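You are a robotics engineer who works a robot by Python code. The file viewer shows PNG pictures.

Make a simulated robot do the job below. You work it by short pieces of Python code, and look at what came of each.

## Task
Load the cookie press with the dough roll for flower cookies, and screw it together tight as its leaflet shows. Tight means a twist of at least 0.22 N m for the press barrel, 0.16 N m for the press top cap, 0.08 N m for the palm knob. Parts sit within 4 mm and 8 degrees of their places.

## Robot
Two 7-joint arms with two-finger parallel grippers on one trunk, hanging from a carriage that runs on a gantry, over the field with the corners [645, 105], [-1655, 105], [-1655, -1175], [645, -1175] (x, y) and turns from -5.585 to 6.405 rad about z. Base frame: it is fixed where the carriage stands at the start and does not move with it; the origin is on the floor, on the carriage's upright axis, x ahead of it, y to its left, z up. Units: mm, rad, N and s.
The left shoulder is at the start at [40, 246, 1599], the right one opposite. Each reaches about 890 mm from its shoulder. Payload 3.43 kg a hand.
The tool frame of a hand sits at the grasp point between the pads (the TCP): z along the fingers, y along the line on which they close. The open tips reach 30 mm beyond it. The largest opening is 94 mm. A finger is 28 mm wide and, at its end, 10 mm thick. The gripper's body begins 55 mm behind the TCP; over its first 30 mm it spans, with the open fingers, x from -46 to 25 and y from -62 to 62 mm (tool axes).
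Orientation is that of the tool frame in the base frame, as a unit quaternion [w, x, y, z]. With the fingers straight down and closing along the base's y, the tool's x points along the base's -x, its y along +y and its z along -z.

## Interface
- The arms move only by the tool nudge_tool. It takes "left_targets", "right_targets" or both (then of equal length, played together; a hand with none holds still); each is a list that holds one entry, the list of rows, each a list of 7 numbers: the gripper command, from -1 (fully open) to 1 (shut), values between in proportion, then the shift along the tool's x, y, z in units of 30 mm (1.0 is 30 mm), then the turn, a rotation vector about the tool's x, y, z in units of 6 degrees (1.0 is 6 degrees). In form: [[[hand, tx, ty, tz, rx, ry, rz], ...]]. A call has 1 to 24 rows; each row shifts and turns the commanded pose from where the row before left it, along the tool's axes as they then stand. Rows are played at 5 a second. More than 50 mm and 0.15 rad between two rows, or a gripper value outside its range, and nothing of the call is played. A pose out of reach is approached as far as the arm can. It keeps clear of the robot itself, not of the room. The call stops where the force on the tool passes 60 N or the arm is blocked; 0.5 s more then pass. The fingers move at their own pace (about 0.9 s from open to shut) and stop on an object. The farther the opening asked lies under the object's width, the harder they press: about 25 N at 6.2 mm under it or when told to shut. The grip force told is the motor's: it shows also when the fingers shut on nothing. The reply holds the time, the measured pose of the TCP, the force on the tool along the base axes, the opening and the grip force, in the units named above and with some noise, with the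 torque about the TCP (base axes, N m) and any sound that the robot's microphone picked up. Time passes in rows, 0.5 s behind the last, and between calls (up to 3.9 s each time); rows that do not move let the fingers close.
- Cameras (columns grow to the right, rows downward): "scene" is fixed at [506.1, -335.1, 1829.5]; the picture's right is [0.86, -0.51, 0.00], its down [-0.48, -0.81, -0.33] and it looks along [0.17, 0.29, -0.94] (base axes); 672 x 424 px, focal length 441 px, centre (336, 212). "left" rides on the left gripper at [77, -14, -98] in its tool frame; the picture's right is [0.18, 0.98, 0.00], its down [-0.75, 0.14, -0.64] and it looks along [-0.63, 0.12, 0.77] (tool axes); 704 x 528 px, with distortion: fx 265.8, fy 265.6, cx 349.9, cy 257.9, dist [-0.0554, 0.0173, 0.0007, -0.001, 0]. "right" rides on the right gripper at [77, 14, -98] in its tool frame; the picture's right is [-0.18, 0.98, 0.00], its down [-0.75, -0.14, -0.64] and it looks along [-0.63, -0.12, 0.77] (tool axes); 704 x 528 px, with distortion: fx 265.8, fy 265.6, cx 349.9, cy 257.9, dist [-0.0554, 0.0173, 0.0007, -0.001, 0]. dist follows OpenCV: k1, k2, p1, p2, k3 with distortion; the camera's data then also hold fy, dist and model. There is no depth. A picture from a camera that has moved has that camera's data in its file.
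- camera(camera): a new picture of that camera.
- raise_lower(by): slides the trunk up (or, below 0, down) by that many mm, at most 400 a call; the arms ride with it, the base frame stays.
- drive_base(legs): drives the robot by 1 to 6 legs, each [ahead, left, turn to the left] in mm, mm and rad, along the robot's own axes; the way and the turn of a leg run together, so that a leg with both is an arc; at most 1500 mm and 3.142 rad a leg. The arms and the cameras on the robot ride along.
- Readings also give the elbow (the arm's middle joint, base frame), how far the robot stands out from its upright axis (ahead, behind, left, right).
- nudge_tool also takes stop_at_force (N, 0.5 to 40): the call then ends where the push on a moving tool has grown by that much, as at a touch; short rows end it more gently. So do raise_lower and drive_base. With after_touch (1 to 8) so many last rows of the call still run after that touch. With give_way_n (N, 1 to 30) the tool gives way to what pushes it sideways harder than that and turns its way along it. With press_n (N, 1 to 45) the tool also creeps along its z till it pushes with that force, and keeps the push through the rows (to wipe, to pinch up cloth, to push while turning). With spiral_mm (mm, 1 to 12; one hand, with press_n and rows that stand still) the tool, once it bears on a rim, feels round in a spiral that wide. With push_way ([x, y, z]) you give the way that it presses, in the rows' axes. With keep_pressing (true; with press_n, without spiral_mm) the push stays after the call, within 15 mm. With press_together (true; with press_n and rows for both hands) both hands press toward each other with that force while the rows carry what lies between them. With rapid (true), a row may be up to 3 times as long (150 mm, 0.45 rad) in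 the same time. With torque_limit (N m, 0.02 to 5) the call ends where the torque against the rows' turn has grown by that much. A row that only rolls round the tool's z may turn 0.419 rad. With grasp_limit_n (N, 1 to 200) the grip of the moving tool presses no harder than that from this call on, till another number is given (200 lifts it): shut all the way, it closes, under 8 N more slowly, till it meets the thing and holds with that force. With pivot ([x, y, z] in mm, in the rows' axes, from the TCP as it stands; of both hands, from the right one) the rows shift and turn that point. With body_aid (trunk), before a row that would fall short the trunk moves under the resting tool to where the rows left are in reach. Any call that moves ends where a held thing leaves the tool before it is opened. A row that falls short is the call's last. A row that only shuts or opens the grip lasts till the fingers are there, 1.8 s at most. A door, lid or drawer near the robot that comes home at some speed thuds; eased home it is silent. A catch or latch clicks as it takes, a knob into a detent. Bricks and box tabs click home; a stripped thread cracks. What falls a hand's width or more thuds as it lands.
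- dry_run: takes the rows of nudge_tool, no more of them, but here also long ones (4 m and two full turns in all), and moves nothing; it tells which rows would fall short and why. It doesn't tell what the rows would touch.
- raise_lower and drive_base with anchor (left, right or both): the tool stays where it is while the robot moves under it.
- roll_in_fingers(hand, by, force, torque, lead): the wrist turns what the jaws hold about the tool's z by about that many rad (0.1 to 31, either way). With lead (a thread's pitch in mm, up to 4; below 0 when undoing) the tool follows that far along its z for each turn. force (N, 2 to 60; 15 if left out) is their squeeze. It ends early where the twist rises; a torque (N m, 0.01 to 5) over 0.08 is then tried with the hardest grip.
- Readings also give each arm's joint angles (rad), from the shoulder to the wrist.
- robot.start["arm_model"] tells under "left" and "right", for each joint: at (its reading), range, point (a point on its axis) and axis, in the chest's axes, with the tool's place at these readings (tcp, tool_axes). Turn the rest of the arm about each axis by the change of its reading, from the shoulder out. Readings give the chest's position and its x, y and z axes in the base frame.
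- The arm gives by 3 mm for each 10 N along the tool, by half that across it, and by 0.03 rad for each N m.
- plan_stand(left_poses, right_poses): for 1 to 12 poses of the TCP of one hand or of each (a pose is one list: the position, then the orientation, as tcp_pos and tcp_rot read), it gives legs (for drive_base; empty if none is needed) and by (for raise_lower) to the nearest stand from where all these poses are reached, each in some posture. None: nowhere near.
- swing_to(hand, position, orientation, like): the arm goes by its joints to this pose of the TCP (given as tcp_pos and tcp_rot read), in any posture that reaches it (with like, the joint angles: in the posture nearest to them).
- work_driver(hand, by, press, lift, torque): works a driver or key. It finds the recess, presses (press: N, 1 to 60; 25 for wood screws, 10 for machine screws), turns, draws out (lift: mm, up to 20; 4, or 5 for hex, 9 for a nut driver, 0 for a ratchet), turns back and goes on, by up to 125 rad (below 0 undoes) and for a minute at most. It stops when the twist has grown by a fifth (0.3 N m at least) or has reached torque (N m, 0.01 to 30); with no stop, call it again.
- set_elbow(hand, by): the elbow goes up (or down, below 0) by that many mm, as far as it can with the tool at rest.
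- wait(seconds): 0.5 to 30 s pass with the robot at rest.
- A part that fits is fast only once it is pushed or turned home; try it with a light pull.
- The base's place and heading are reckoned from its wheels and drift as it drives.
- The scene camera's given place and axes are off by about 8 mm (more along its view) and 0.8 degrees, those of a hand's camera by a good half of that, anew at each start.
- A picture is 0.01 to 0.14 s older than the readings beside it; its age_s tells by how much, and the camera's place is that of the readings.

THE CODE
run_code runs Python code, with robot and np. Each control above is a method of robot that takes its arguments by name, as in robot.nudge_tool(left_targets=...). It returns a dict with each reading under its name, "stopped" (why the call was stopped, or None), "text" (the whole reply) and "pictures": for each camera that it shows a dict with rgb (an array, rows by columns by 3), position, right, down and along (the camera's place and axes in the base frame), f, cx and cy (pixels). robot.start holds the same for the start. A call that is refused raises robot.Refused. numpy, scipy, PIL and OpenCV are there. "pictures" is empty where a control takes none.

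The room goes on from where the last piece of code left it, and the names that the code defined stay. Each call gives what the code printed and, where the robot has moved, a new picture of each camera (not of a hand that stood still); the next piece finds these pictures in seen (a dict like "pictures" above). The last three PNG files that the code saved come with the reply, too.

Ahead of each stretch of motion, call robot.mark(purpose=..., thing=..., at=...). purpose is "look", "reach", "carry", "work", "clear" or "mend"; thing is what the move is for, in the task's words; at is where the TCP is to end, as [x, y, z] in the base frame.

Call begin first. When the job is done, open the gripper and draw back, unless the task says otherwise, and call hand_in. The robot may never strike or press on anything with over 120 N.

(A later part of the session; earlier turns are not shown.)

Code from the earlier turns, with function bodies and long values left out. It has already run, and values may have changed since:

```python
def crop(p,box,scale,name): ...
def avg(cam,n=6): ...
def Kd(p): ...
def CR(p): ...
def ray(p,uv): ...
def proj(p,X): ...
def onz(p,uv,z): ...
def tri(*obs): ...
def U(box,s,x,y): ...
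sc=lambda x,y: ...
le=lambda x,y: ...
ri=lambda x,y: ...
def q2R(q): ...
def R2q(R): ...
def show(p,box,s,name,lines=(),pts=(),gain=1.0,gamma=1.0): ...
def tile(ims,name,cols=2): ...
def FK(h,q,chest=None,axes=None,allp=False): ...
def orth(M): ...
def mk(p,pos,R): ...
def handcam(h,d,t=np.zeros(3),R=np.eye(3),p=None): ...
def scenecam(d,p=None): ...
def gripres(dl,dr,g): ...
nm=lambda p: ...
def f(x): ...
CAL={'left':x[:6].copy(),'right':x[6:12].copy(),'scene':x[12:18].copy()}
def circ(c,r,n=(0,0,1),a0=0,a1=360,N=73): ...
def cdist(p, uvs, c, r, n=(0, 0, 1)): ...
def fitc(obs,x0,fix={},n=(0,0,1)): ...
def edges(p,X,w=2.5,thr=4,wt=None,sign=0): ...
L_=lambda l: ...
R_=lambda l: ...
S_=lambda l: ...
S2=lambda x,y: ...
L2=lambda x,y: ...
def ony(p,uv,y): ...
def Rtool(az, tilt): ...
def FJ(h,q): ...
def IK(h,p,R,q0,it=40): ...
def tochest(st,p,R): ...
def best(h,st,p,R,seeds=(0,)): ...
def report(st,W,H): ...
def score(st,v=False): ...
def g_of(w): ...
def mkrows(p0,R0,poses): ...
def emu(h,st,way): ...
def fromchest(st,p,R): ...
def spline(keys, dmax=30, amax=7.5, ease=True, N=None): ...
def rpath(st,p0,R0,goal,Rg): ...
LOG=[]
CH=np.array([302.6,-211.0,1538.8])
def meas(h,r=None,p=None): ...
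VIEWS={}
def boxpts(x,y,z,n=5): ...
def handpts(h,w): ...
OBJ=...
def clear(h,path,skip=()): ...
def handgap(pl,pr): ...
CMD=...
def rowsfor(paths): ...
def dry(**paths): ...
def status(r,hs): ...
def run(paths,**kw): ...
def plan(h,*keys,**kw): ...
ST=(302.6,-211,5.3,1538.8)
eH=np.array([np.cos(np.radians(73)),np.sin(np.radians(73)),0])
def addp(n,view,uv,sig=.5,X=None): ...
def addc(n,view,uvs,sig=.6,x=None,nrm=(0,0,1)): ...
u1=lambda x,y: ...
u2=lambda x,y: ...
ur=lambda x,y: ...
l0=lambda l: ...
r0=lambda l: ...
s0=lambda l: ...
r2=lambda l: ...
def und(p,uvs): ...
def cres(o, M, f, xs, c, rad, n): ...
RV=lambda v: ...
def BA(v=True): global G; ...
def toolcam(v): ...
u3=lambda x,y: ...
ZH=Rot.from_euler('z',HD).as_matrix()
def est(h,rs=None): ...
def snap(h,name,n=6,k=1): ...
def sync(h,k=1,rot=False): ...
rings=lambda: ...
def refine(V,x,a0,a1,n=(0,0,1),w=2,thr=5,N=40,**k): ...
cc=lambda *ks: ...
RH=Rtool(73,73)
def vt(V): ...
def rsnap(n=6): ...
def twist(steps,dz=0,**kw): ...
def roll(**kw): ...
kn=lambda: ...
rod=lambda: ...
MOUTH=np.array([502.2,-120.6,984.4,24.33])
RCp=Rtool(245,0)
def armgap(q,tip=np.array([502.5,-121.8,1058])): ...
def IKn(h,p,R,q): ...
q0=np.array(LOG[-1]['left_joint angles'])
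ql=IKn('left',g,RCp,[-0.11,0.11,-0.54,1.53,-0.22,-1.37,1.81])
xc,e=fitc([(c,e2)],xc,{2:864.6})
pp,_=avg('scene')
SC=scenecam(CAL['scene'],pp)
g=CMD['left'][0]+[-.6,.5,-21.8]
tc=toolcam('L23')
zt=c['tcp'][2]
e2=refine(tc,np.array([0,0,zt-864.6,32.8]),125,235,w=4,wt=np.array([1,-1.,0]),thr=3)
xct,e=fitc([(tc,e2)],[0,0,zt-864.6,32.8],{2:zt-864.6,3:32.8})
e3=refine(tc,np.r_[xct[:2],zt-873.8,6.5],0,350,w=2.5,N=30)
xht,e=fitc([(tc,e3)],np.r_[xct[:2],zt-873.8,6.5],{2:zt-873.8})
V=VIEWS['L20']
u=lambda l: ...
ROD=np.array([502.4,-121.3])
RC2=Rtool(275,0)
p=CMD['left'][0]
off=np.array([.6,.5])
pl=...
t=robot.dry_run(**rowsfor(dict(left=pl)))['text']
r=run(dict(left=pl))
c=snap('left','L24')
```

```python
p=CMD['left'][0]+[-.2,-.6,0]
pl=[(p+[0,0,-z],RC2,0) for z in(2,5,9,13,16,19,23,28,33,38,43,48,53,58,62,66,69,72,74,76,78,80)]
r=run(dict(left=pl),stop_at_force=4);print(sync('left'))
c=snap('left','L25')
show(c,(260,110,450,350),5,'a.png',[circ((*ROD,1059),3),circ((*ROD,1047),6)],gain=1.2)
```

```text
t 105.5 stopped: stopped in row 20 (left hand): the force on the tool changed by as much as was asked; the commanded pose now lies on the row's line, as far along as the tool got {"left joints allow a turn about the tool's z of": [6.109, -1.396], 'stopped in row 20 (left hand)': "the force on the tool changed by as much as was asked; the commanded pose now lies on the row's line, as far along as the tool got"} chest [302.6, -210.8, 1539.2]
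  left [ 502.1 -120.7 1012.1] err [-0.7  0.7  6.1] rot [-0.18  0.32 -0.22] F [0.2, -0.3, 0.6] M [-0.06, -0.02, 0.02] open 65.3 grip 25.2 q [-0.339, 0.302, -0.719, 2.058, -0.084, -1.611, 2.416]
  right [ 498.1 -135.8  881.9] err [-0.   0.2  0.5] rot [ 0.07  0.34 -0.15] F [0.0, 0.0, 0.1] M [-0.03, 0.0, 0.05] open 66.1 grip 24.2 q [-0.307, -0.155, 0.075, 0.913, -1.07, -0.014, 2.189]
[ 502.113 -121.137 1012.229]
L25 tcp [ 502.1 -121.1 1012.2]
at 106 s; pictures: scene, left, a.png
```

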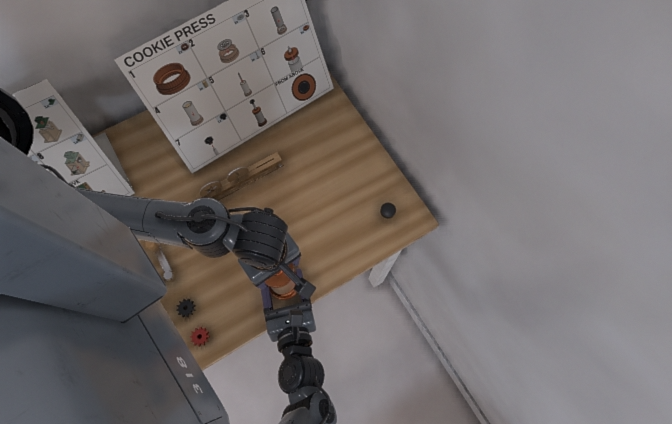

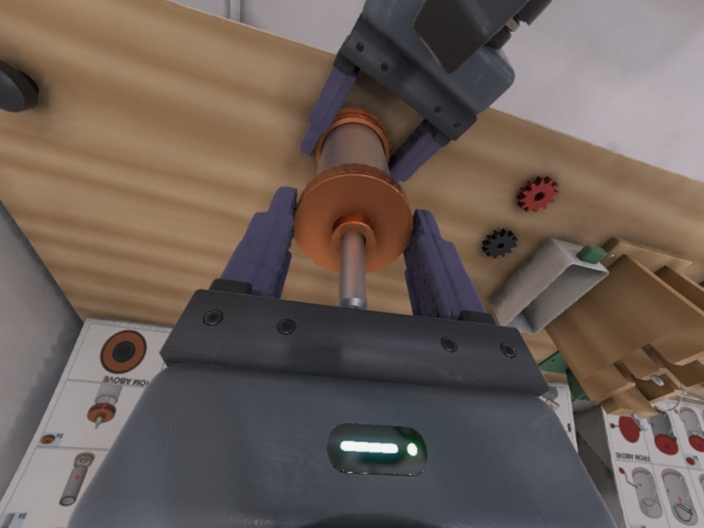

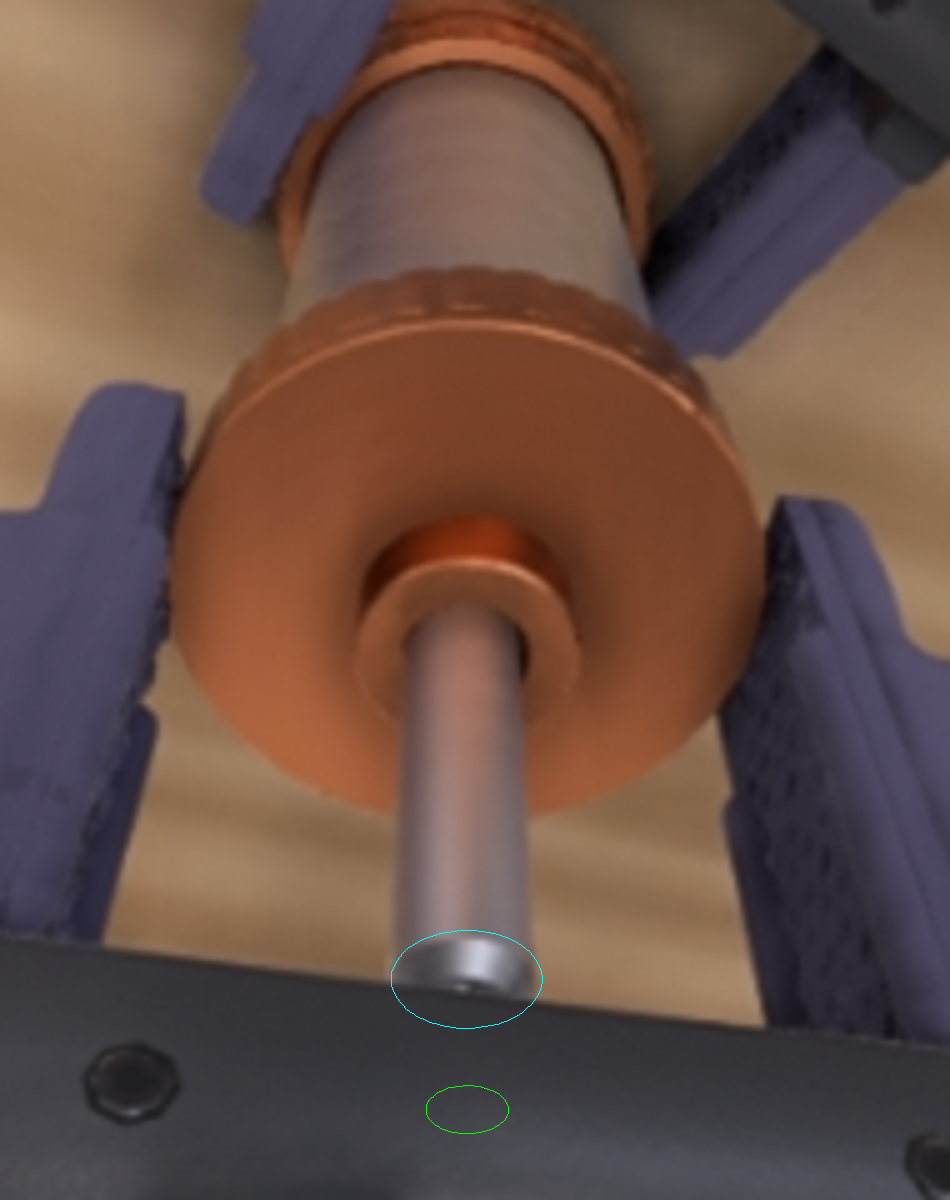

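```python
robot.mark(purpose="work",thing="press top cap",at=[float(ROD[0]),float(ROD[1]),1008])
r=twist([0,0,.1,.22]+[.33]*16+[.2,.1],press_n=5,torque_limit=.16)
```

```text
t 110.3 stopped: None {"left joints allow a turn about the tool's z of": [0.349, -6.283]} chest [302.6, -210.8, 1539.3]
  left [ 502.1 -121.  1009.6] err [-0.   0.1 -2.6] rot [-0.1   0.06 -0.46] F [0.1, 0.4, 2.4] M [-0.01, -0.02, 0.06] open 65.3 grip 24.7 q [-0.379, -0.065, -0.271, 1.937, -1.478, -1.726, -2.635]
  right [ 498.2 -135.9  881.9] err [0.1 0.1 0.5] rot [-0.01  0.28 -0.2 ] F [0.2, -0.6, 1.5] M [0.08, -0.01, 0.02] open 66.1 grip 24.5 q [-0.307, -0.155, 0.075, 0.913, -1.07, -0.014, 2.189]
tcp [ 502.4 -121.6 1009.6] az -63.5 z axis [-0.001 -0.002 -1.   ] dq7 -5.05
at 110 s; pictures: scene, left
```

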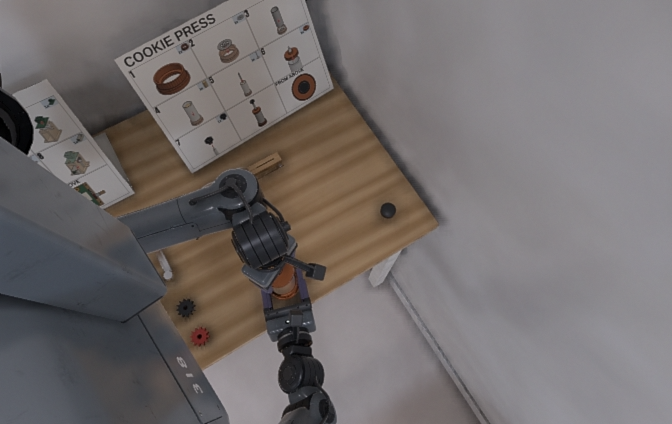

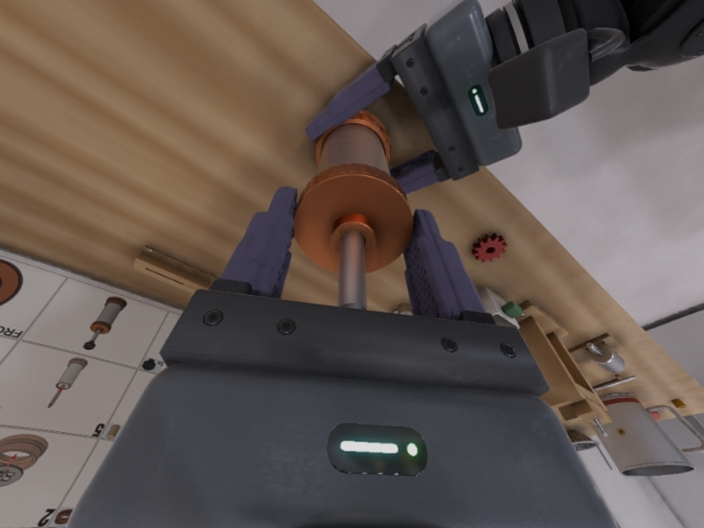

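```python
r=roll(by=12,force=20,torque=.26,lead=2)
c=snap('left','L26');zt=c['tcp'][2]
x0=np.r_[c['tcp'][:2],989,32.8];az=np.degrees(np.arctan2(c['R'][1,0],c['R'][0,0]))
e2=refine(c,x0,az+110,az+250,w=4,wt=np.array([1,-1.,0]),thr=3);xcap,e=fitc([(c,e2)],x0,{3:32.8});print('cap',xcap,e)
show(c,(260,110,450,350),4,'a.png',[circ(xcap[:3],32.8),circ((*ROD,1047),6)],[e2],gain=1.2)
d=rsnap();show(d,(130,0,560,310),3,'b.png',cc('ringO','ringI'),gain=1.2)
```

```text
t 136.2 stopped: the twist at the wrist rose to the torque asked for {'left_mean force': [-0.04, 0.19, -0.11], 'right_mean force': [-0.39, -0.1, 0.18], 'fingers rolled': 6.545, 'strokes': 5} chest [302.6, -210.8, 1539.3]
  left [ 501.5 -121.5 1005.8] err [-0.5 -0.   0.1] rot [ 0.   -0.05 -0.01] F [-0.1, 1.2, -1.2] M [0.01, -0.03, -0.01] open 81.6 grip 0.1 q [-0.368, 0.25, -0.616, 2.032, -0.363, -1.595, -0.475]
  right [ 498.1 -135.9  881.9] err [-0.   0.1  0.5] rot [ 0.01  0.3  -0.07] F [-0.1, 0.1, 0.2] M [-0.03, 0.01, 0.06] open 66.1 grip 24.1 q [-0.307, -0.155, 0.073, 0.913, -1.07, -0.016, 2.189]
tcp [ 502.  -121.5 1005.7] az 99.6 z axis [-0.007 -0.008 -1.   ]
L26 tcp [ 502.  -121.5 1005.7]
cap [ 501.8 -121.8  987.4   32.8] 0.07
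at 136 s; pictures: scene, left, a.png, b.png
```

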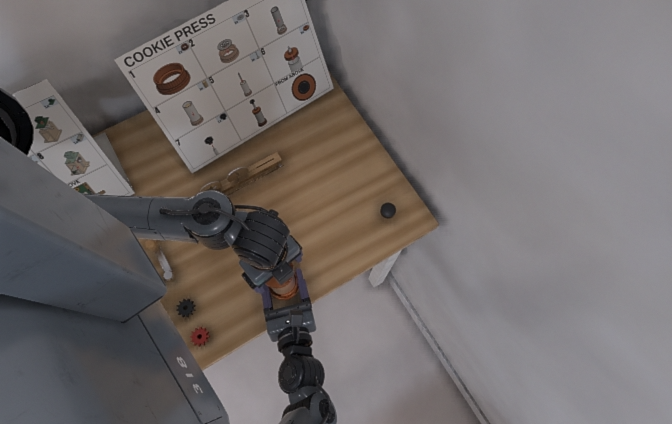

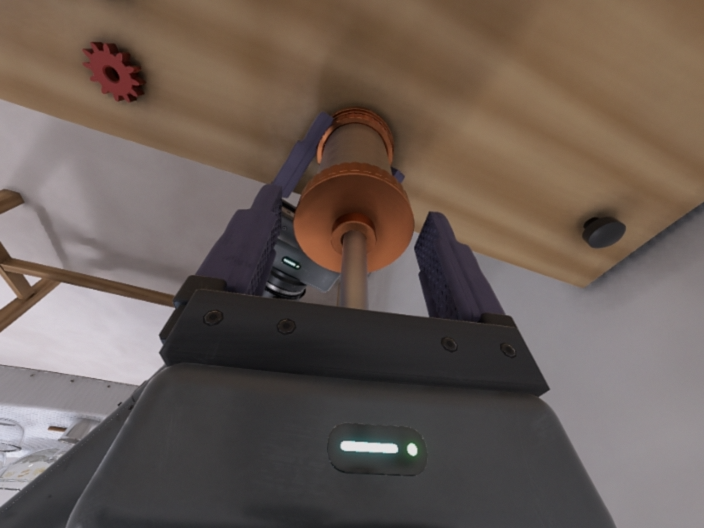

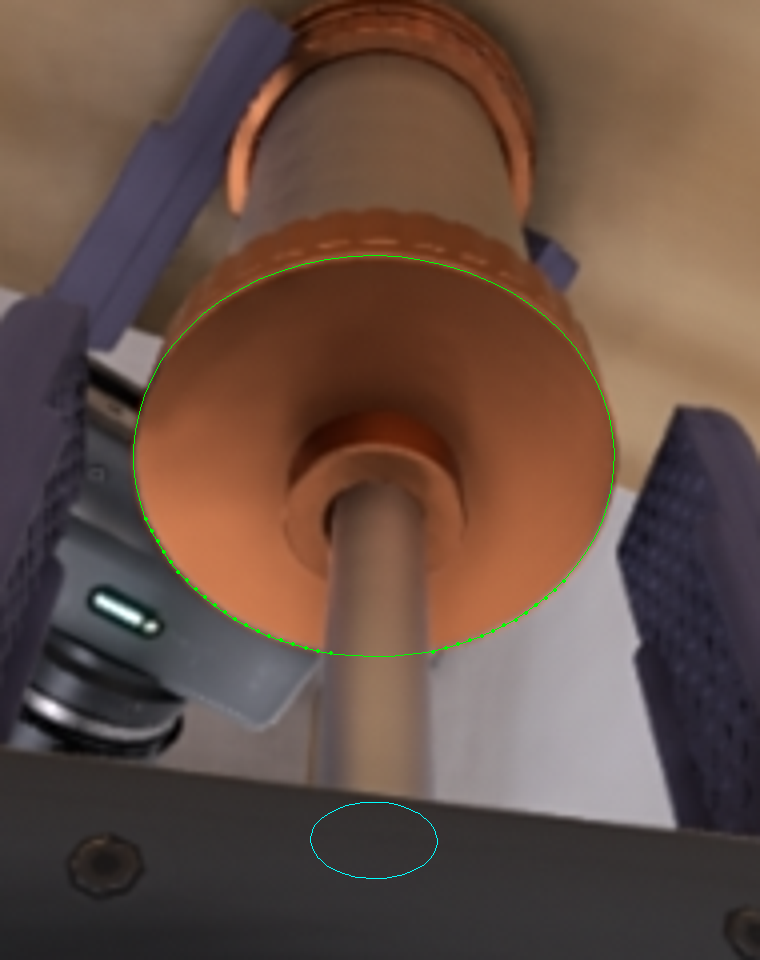

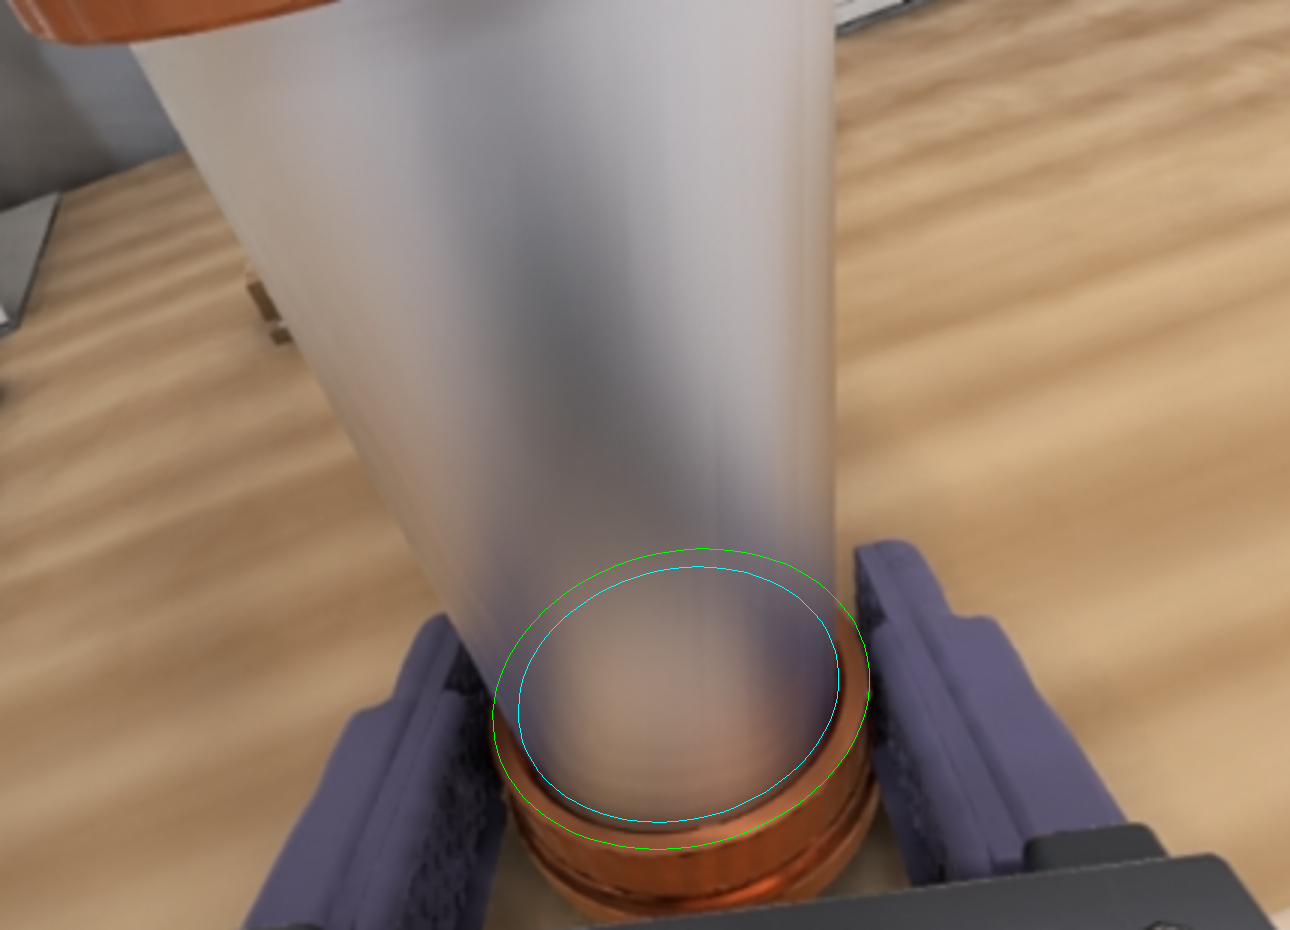

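```python
V=VIEWS['L23'];KN=np.array([790.5,-102.5]);kn=lambda:[circ((*KN,850),8),circ((*KN,864),17),circ((*KN,876),17)]
tile([show(V,(55,250,155,330),6,None,kn(),gamma=.7),show(c,(560,195,660,275),6,None,kn(),gamma=.7)],'a.png')
ROD=np.array([502.1,-121.6]);OBJ['cap']=(*ROD,33,972,988);OBJ['boss']=(*ROD,12,988,997);OBJ['rod']=(*ROD,6,997,1059);OBJ['knob']=(*KN,17,864,880);OBJ['ring']=(502.5,-120.5,33.2,850,876)
p,R,w=CMD['left'];RK=Rtool(215,0)
pl=plan('left',(p+[0,0,45],Rtool(112,0),82),(p+[45,6,92],Rtool(142,0),76),((690,-105,1050),Rtool(185,0),60),((KN[0]-8,KN[1],955),Rtool(211,0),56),((*KN,920),RK,56),dmax=32)
sync('right',3);p=CMD['right'][0];RH2=Rtool(73,90);h2=np.r_[ROD,1019]-eH*20
pr=[(p,RH,92)]*6+spline([(p,RH,92),(np.r_[ROD,950]-eH*23,Rtool(73,84),92),(h2,RH2,92)],N=len(pl)-6-2);pr+=[(h2,RH2,92),(h2,RH2,36)]
print(len(pl),len(pr),clear('left',pl),clear('right',pr[5:]),handgap(pl,pr));dry(left=pl+[(np.r_[KN,890],RK,50)],right=pr+pr[-1:])
q=LOG[-1]['left_joint angles']
for a in pl:
    q=IKn('left',a[0],a[1],q);print(a[0].round(),q.round(2),armgap(q)[:2],armgap(q)[3:])
```

```text
19 19 {'barrel': 14.3, 'rod': 11.8, 'cap': 8.8, 'knob': 15.2, 'boss': 28.9} {'table': 3.5, 'ring': 12.3, 'barrel': 17.9, 'rod': 12.1, 'cap': 13.0, 'boss': 10.1} 48.2
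dry: left hand would fall short: row 4, 5, 6, 7, 8, 9, 10, 11 (row 4: the arm would meet the robot's body; short by 17.0 mm and 0.122 rad; another posture of the arm reaches the last pose; with body_aid the robot looks for a place from which the rows are in reach)
[ 502. -121. 1022.] [-0.38  0.25 -0.62  2.08 -0.34 -1.64 -0.43] (array([ 215.,   94., 1220.]), array([ 454.,  -59., 1207.])) ('along', -154, 'radial', 68)
[ 502. -121. 1047.] [-0.38  0.24 -0.63  2.15 -0.29 -1.71 -0.35] (array([ 213.,   92., 1220.]), array([ 452.,  -62., 1226.])) ('along', -178, 'radial', 54)
[ 505. -121. 1064.] [-0.38  0.24 -0.63  2.19 -0.25 -1.76 -0.26] (array([ 214.,   89., 1220.]), array([ 452.,  -65., 1239.])) ('along', -192, 'radial', 41)
[ 513. -120. 1079.] [-0.37  0.22 -0.63  2.22 -0.21 -1.8  -0.19] (array([ 219.,   83., 1217.]), array([ 459.,  -67., 1251.])) ('along', -204, 'radial', 25)
[ 526. -118. 1090.] [-0.34  0.19 -0.62  2.23 -0.17 -1.85 -0.12] (array([ 228.,   76., 1213.]), array([ 469.,  -69., 1259.])) ('along', -210, 'radial', 19)
[ 541. -116. 1097.] [-0.31  0.17 -0.6   2.22 -0.14 -1.87 -0.05] (array([ 239.,   69., 1210.]), array([ 482.,  -70., 1264.])) ('along', -210, 'radial', 32)
[ 557. -114. 1097.] [-0.27  0.15 -0.59  2.18 -0.1  -1.88  0.02] (array([ 252.,   64., 1206.]), array([ 496.,  -72., 1263.])) ('along', -205, 'radial', 48)
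[ 577. -113. 1093.] [-0.23  0.12 -0.57  2.13 -0.07 -1.88  0.09] (array([ 268.,   58., 1203.]), array([ 514.,  -73., 1259.])) ('along', -197, 'radial', 66)
[ 601. -111. 1087.] [-0.17  0.1  -0.55  2.07 -0.03 -1.87  0.16] (array([ 286.,   51., 1201.]), array([ 535.,  -75., 1254.])) ('along', -185, 'radial', 85)
[ 626. -109. 1078.] [-0.12  0.07 -0.54  1.99  0.   -1.85  0.23] (array([ 305.,   45., 1199.]), array([ 558.,  -76., 1247.])) ('along', -173, 'radial', 104)
[ 653. -107. 1068.] [-0.06  0.05 -0.52  1.9   0.04 -1.82  0.3 ] (array([ 326.,   39., 1199.]), array([ 583.,  -78., 1238.])) ('along', -160, 'radial', 123)
[ 679. -105. 1056.] [-0.    0.02 -0.5   1.8   0.09 -1.78  0.36] (array([ 347.,   33., 1200.]), array([ 607.,  -81., 1229.])) ('along', -149, 'radial', 140)
[ 705. -104. 1041.] [ 0.06 -0.01 -0.49  1.68  0.13 -1.74  0.43] (array([ 368.,   26., 1202.]), array([ 630.,  -84., 1218.])) ('along', -139, 'radial', 155)
[ 729. -104. 1023.] [ 0.11 -0.04 -0.47  1.56  0.17 -1.68  0.48] (array([ 388.,   17., 1206.]), array([ 653.,  -87., 1205.])) ('along', -131, 'radial', 168)
[ 751. -103. 1002.] [ 0.17 -0.07 -0.44  1.42  0.2  -1.6   0.53] (array([ 408.,    7., 1212.]), array([ 674.,  -91., 1189.])) ('along', -126, 'radial', 178)
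[ 770. -103.  978.] [ 0.23 -0.11 -0.41  1.27  0.23 -1.52  0.57] (array([ 427.,   -3., 1219.]), array([ 693.,  -95., 1173.])) ('along', -124, 'radial', 186)
[ 784. -102.  951.] [ 0.28 -0.15 -0.37  1.11  0.25 -1.42  0.61] (array([ 445.,  -13., 1227.]), array([ 707.,  -98., 1153.])) ('along', -125, 'radial', 189)
[ 789. -102.  931.] [ 0.31 -0.18 -0.34  0.99  0.25 -1.34  0.63] (array([ 456.,  -20., 1233.]), array([ 713.,  -99., 1139.])) ('along', -127, 'radial', 188)
[ 790. -102.  920.] [ 0.33 -0.19 -0.32  0.93  0.24 -1.3   0.65] (array([ 462.,  -22., 1236.]), array([ 715., -100., 1131.])) ('along', -128, 'radial', 186)
at 136 s; pictures: scene, a.png
```

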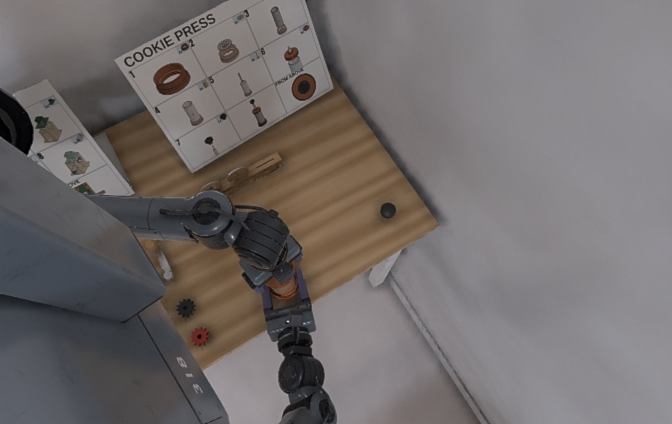

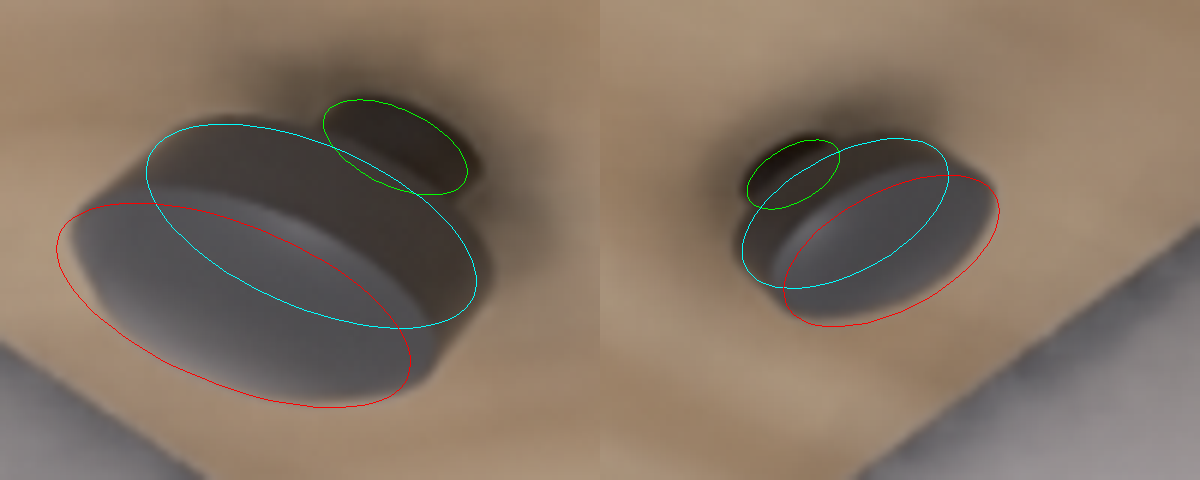

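```python
KN=np.array([789.5,-102.3]);p,R,w=CMD['left']
pl=plan('left',(p+[0,0,24],Rtool(116,0),82),(p+[12,-8,38],Rtool(148,0),82),(p+[65,-10,40],Rtool(168,0),76),((700,-112,1010),Rtool(195,0),60),((KN[0]-8,KN[1],950),Rtool(212,0),56),((*KN,920),RK,56),dmax=32,amax=8)
print(len(pl),clear('left',pl),handgap(pl,[CMD['right']]))
t=robot.dry_run(**rowsfor(dict(left=pl+[(np.r_[KN,890],RK,50)])))['text'];print(t);assert t.startswith('every')
assert clear('left',pl)['rod']>5 and clear('left',pl)['cap']>6
robot.mark(purpose="reach",thing="palm knob",at=[float(KN[0]),float(KN[1]),890])
r=run(dict(left=pl))
c=snap('left','L27');kn=lambda:[circ((*KN,850),8.3),circ((*KN,863),17.5),circ((*KN,874.5),17.5)]
show(c,(300,150,410,250),10,'a.png',kn(),gamma=.7)
```

```text
19 {'barrel': 12.3, 'rod': 7.5, 'cap': 7.9, 'knob': 14.5, 'boss': 28.9} 24.1
every row is in reach
t 140.4 stopped: None {"left joints allow a turn about the tool's z of": [6.283, 0.0]} chest [302.6, -210.8, 1539.5]
  left [ 791.8 -101.7  918.9] err [ 2.3  0.6 -1.1] rot [ 0.07 -0.22  0.28] F [0.2, -0.7, 0.3] M [0.02, 0.02, 0.02] open 56.6 grip 0.0 q [0.337, -0.176, -0.332, 0.927, 0.194, -1.295, 0.707]
  right [ 498.1 -135.8  881.9] err [-0.1  0.4  0.2] rot [ 0.01  0.3  -0.07] F [-0.9, -0.5, -0.4] M [0.04, -0.02, 0.05] open 66.1 grip 24.4 q [-0.305, -0.155, 0.073, 0.911, -1.07, -0.014, 2.189]
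L27 tcp [ 791.8 -102.   919.2]
at 140 s; pictures: scene, left, a.png
```

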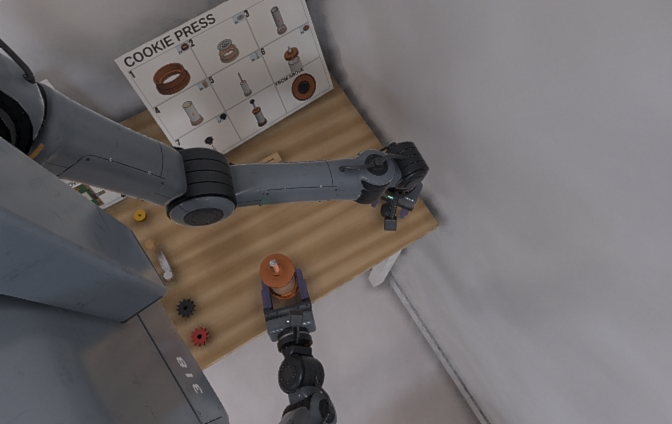

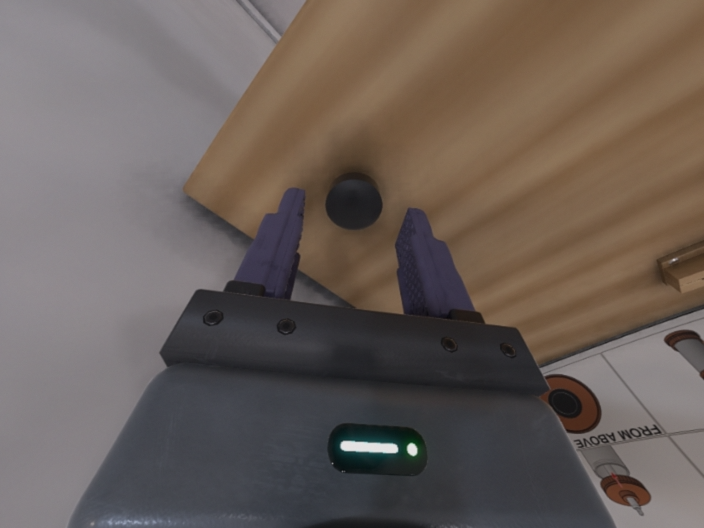

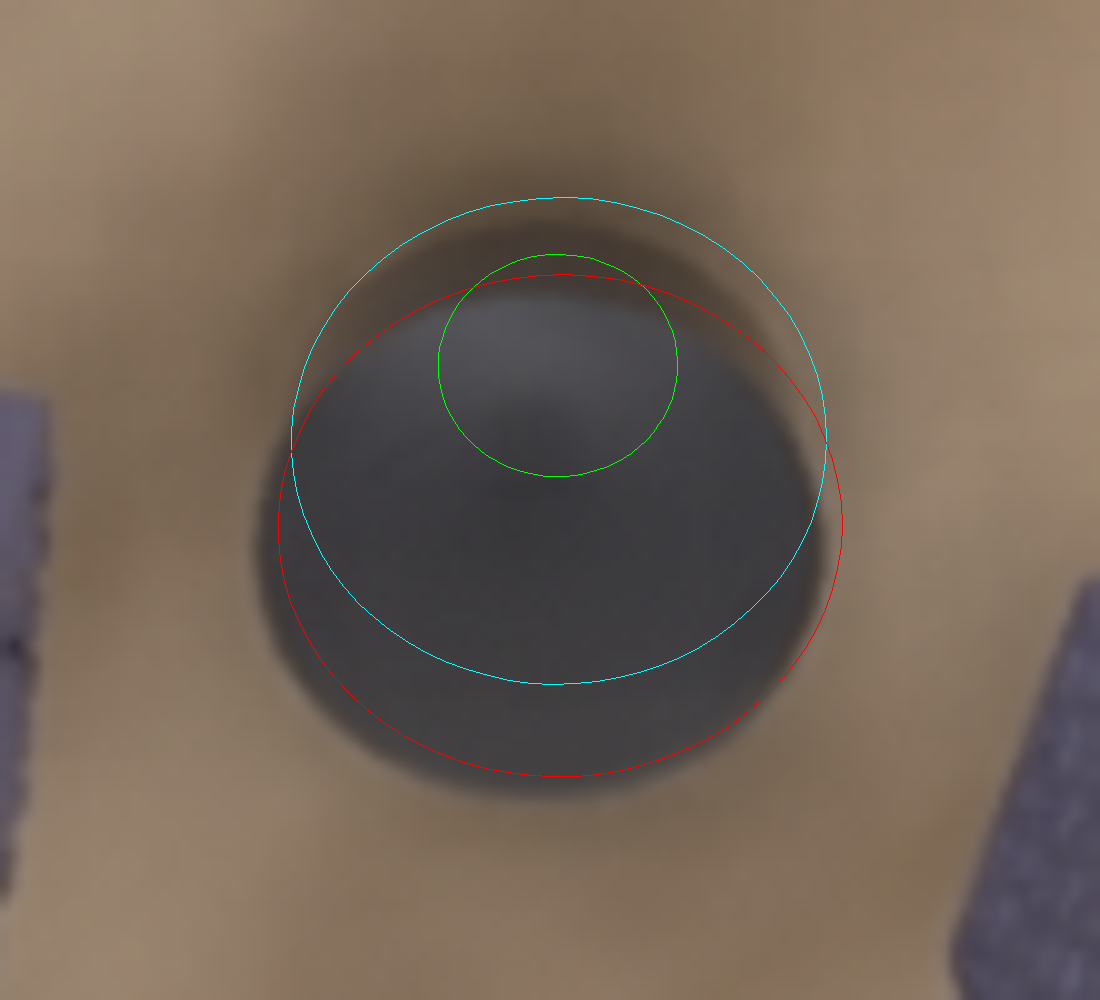

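```python
u=lambda l:[U((300,150),10,*a) for a in l]
xk,e=fitc([(c,u([(255,545),(280,660),(360,750),(450,790),(540,801),(650,783),(750,722),(810,630),(823,550),(540,297),(440,312),(640,315)]))],[791,-102,874.5,17.5],{2:874.5});print(xk,e)
g=np.r_[CMD['left'][0][:2]+xk[:2]-c['tcp'][:2]+[.5,.1],891.5]
pl=plan('left',(g,RK,46),dmax=11);pl+=[(g,RK,46),(g,RK,0)]
pr=[CMD['right'][:2]+(0,)]*(len(pl)-2)+[CMD['right'][:2]+(92,)]*2
r=run(dict(left=pl,right=pr))
c=snap('left','L28');tc=toolcam('L28');zt=c['tcp'][2]
e2=refine(tc,np.array([0,0,zt-874.5,17.6]),125,235,w=4,thr=5);xkt,e=fitc([(tc,e2)],[0,0,zt-874.5,17.6],{2:zt-874.5,3:xk[3]});print('knob',xkt,e)
show(tc,(300,170,410,280),9,'a.png',[circ(xkt[:3],xkt[3]),circ(xkt[:3]+[0,0,11.5],xkt[3])],[e2],gamma=.7)
```

```text
[ 791.7 -102.   874.5   17.8] 0.12
t 143.0 stopped: None {'left_mean force': [-0.18, -0.09, 0.15], 'right_mean force': [-0.2, 0.19, 0.18], "left joints allow a turn about the tool's z of": [6.283, 0.0], "right joints allow a turn about the tool's z of": [0.349, -6.283]} chest [302.6, -210.8, 1539.5]
  left [ 789.7 -100.7  891.9] err [-0.2  1.5  0.4] rot [ 0.07 -0.22  0.28] F [0.8, 0.9, 0.5] M [0.0, 0.0, -0.01] open 34.6 grip 25.3 q [0.382, -0.194, -0.298, 0.771, 0.171, -1.187, 0.714]
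  right [ 498.1 -135.8  881.9] err [-0.1  0.4  0.2] rot [ 0.01  0.3  -0.07] F [-0.4, -0.2, -0.3] M [-0.01, -0.01, 0.05] open 92.0 grip 0.1 q [-0.305, -0.155, 0.073, 0.911, -1.07, -0.014, 2.189]
L28 tcp [ 790.2 -100.5  891.3]
knob [ 1.7 -0.5 16.8 17.8] 0.24
at 143 s; pictures: scene, right, left, a.png
```

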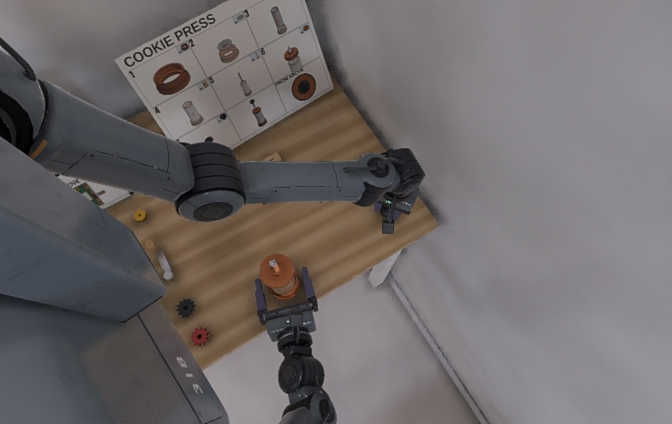

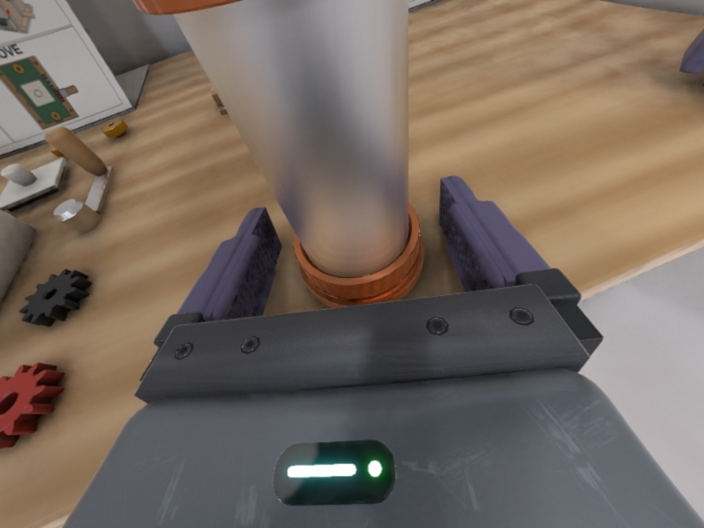

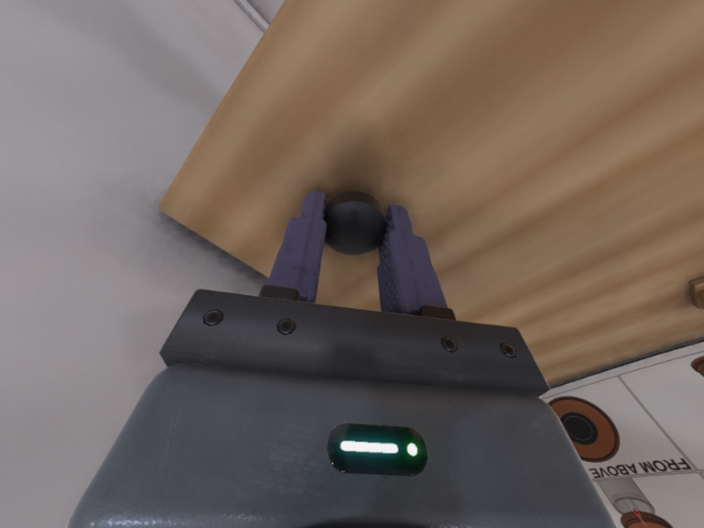

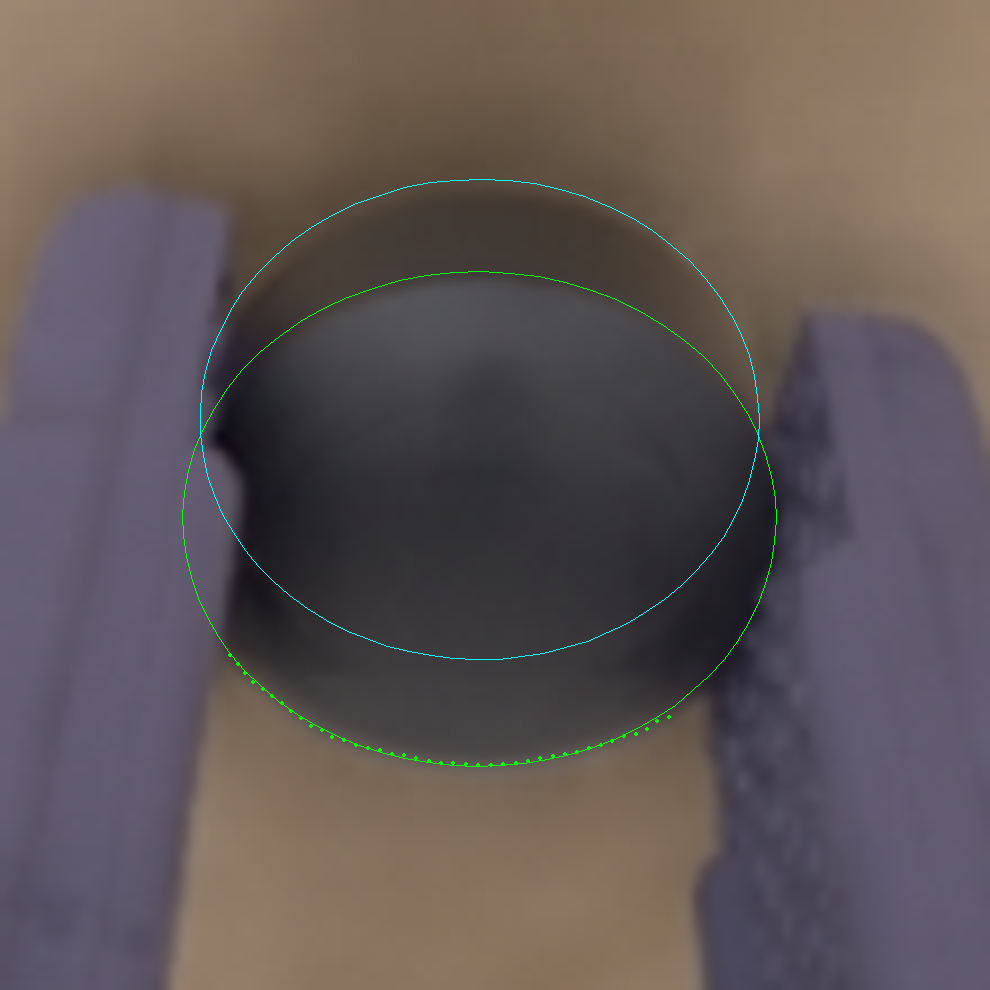

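```python
KT=np.array([1.3,-.4,41.3]);RK2=Rtool(283,0);g=np.r_[ROD,1059+12]-RK2@KT
robot.mark(purpose="carry",thing="palm knob",at=[float(g[0]),float(g[1]),1096])
z0=LOG[-1]['chest position'][2]
r=robot.raise_lower(by=80);LOG.append(r);dz=80;CH=CH+[0,0,dz];ST=ST[:3]+(CH[2],)
for h in CMD: CMD[h]=(CMD[h][0]+[0,0,dz],)+tuple(CMD[h][1:])
status(r,['left','right'])
p=CMD['left'][0]
pl=plan('left',((700,-108,1075),Rtool(238,0),0),((570,-116,1130),Rtool(270,0),0),(g+[8,1,10],Rtool(282,0),0),(g,RK2,0),dmax=30)
p=CMD['right'][0];h2=np.r_[ROD,1020]-eH*20
pr=spline([(p,RH,92),(h2+[0,0,-8]-eH*2,Rtool(73,87),92),(h2,RH2,92)],N=8);pr+=[(h2,RH2,26)]*(len(pl)-8)
print(len(pl),clear('right',pr),handgap(pl,pr))
t=robot.dry_run(**rowsfor(dict(left=pl,right=pr)))['text'];print(t);assert t.startswith('every')
r=run(dict(left=pl,right=pr))
c=snap('left','L29');d=snap('right','R29');kb=c['tcp']+c['R']@KT
rodl=lambda:[circ((*ROD,1059),3),circ((*ROD,1047),6),circ((*ROD,996.8),6.5),circ((*ROD,987.5),32.8)]
show(d,(250,0,470,330),4,'a.png',rodl()+[circ(kb,8.3),circ(kb+[0,0,13],17.5)],gain=1.2)
```

```text
t 144.5 stopped: None {} chest [301.8, -210.1, 1619.4]
  left [ 789.8 -101.4  970.9] err [-0.1  0.8 -0.6] rot [ 0.07 -0.22  0.28] F [0.3, 0.3, -0.2] M [0.0, 0.01, 0.02] open 34.6 grip 25.1 q [0.382, -0.194, -0.3, 0.77, 0.169, -1.187, 0.716]
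  right [ 497.8 -135.3  960.3] err [-0.4  0.9 -1.4] rot [ 0.01  0.3  -0.07] F [-0.7, 0.4, 0.3] M [-0.01, 0.0, -0.01] open 92.0 grip 0.0 q [-0.305, -0.155, 0.075, 0.908, -1.07, -0.016, 2.185]
14 {'barrel': 18.0, 'rod': 7.2, 'cap': 12.6, 'boss': 9.1} 48.3
every row is in reach
t 147.8 stopped: None {"left joints allow a turn about the tool's z of": [6.109, -1.222], "right joints allow a turn about the tool's z of": [0.873, -6.283]} chest [302.1, -210.1, 1619.6]
  left [ 502.3 -118.3 1114.2] err [0.9 2.1 1.9] rot [0.   0.   0.24] F [0.5, -0.5, -0.2] M [-0.04, -0.01, 0.02] open 34.6 grip 24.9 q [-0.04, 0.436, -1.201, 2.079, 0.946, -1.714, 2.002]
  right [ 496.5 -141.2 1020.4] err [ 0.2 -0.5  0.4] rot [-0.11  0.42  0.04] F [0.3, 0.5, 0.0] M [0.02, 0.0, 0.06] open 26.3 grip 0.1 q [-0.269, -0.059, -0.059, 0.874, -1.253, 0.307, 2.222]
L29 tcp [ 502.3 -119.3 1113.7]
R29 tcp [ 496.  -141.5 1019.9]
at 148 s; pictures: scene, right, left, a.png
```

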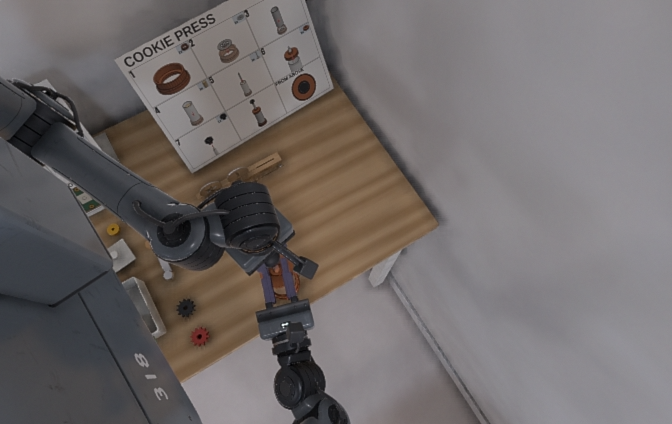

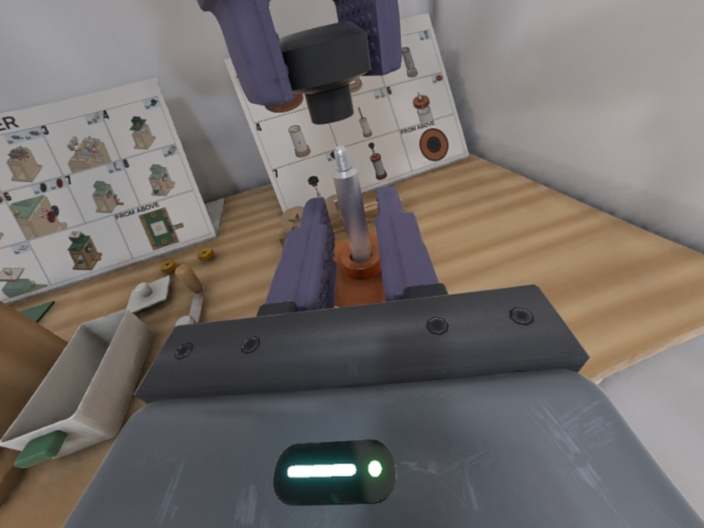

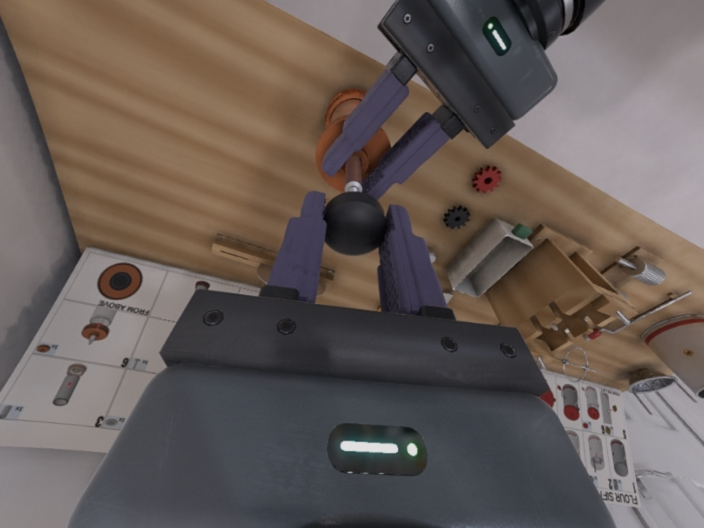

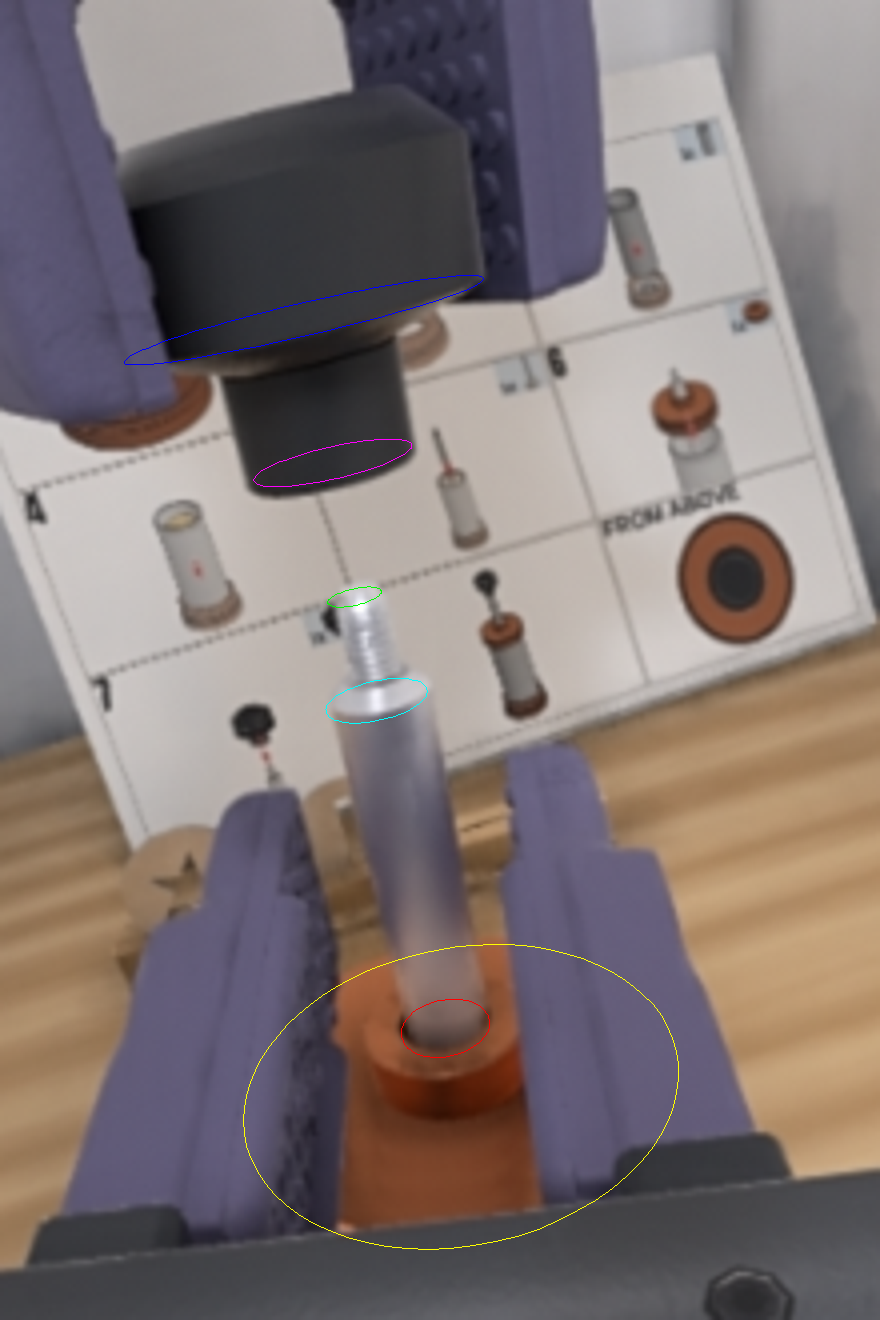

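```python
p=CMD['right'][0]+RH2[:,1]*.4
robot.mark(purpose="reach",thing="plunger",at=[float(v) for v in p])
r=run(dict(right=[(p,RH2,0),(p,RH2,0)]))
c=snap('left','L30',k=2);d=snap('right','R30',k=2);kb=c['tcp']+c['R']@KT;RFIX=d
show(d,(270,10,390,190),7,'a.png',rodl()+[circ(kb,8.3),circ(kb+[0,0,13],17.5)],gamma=.7)
show(c,(315,160,395,260),12,'b.png',rodl()[:2]+[circ(kb,8.3),circ(kb+[0,0,13],17.5),circ(kb+[0,0,24.5],17.5)],gamma=.7)
```

```text
t 149.0 stopped: None {"right joints allow a turn about the tool's z of": [0.873, -6.283]} chest [302.0, -210.1, 1619.6]
  left [ 502.4 -118.5 1114.3] err [1.  1.9 2. ] rot [-0.02  0.16  0.24] F [-0.1, 0.3, 0.0] M [0.03, 0.0, -0.01] open 34.6 grip 25.2 q [-0.04, 0.436, -1.199, 2.079, 0.946, -1.716, 2.0]
  right [ 495.6 -140.7 1021.5] err [-1.   0.1  1.5] rot [-0.18  0.37 -0.02] F [-0.1, -0.7, 0.4] M [-0.03, 0.02, 0.02] open 10.7 grip 25.0 q [-0.272, -0.061, -0.058, 0.883, -1.253, 0.304, 2.224]
L30 tcp [ 502.4 -119.2 1113.8]
R30 tcp [ 496.  -141.2 1020.6]
at 149 s; pictures: scene, right, a.png, b.png
```

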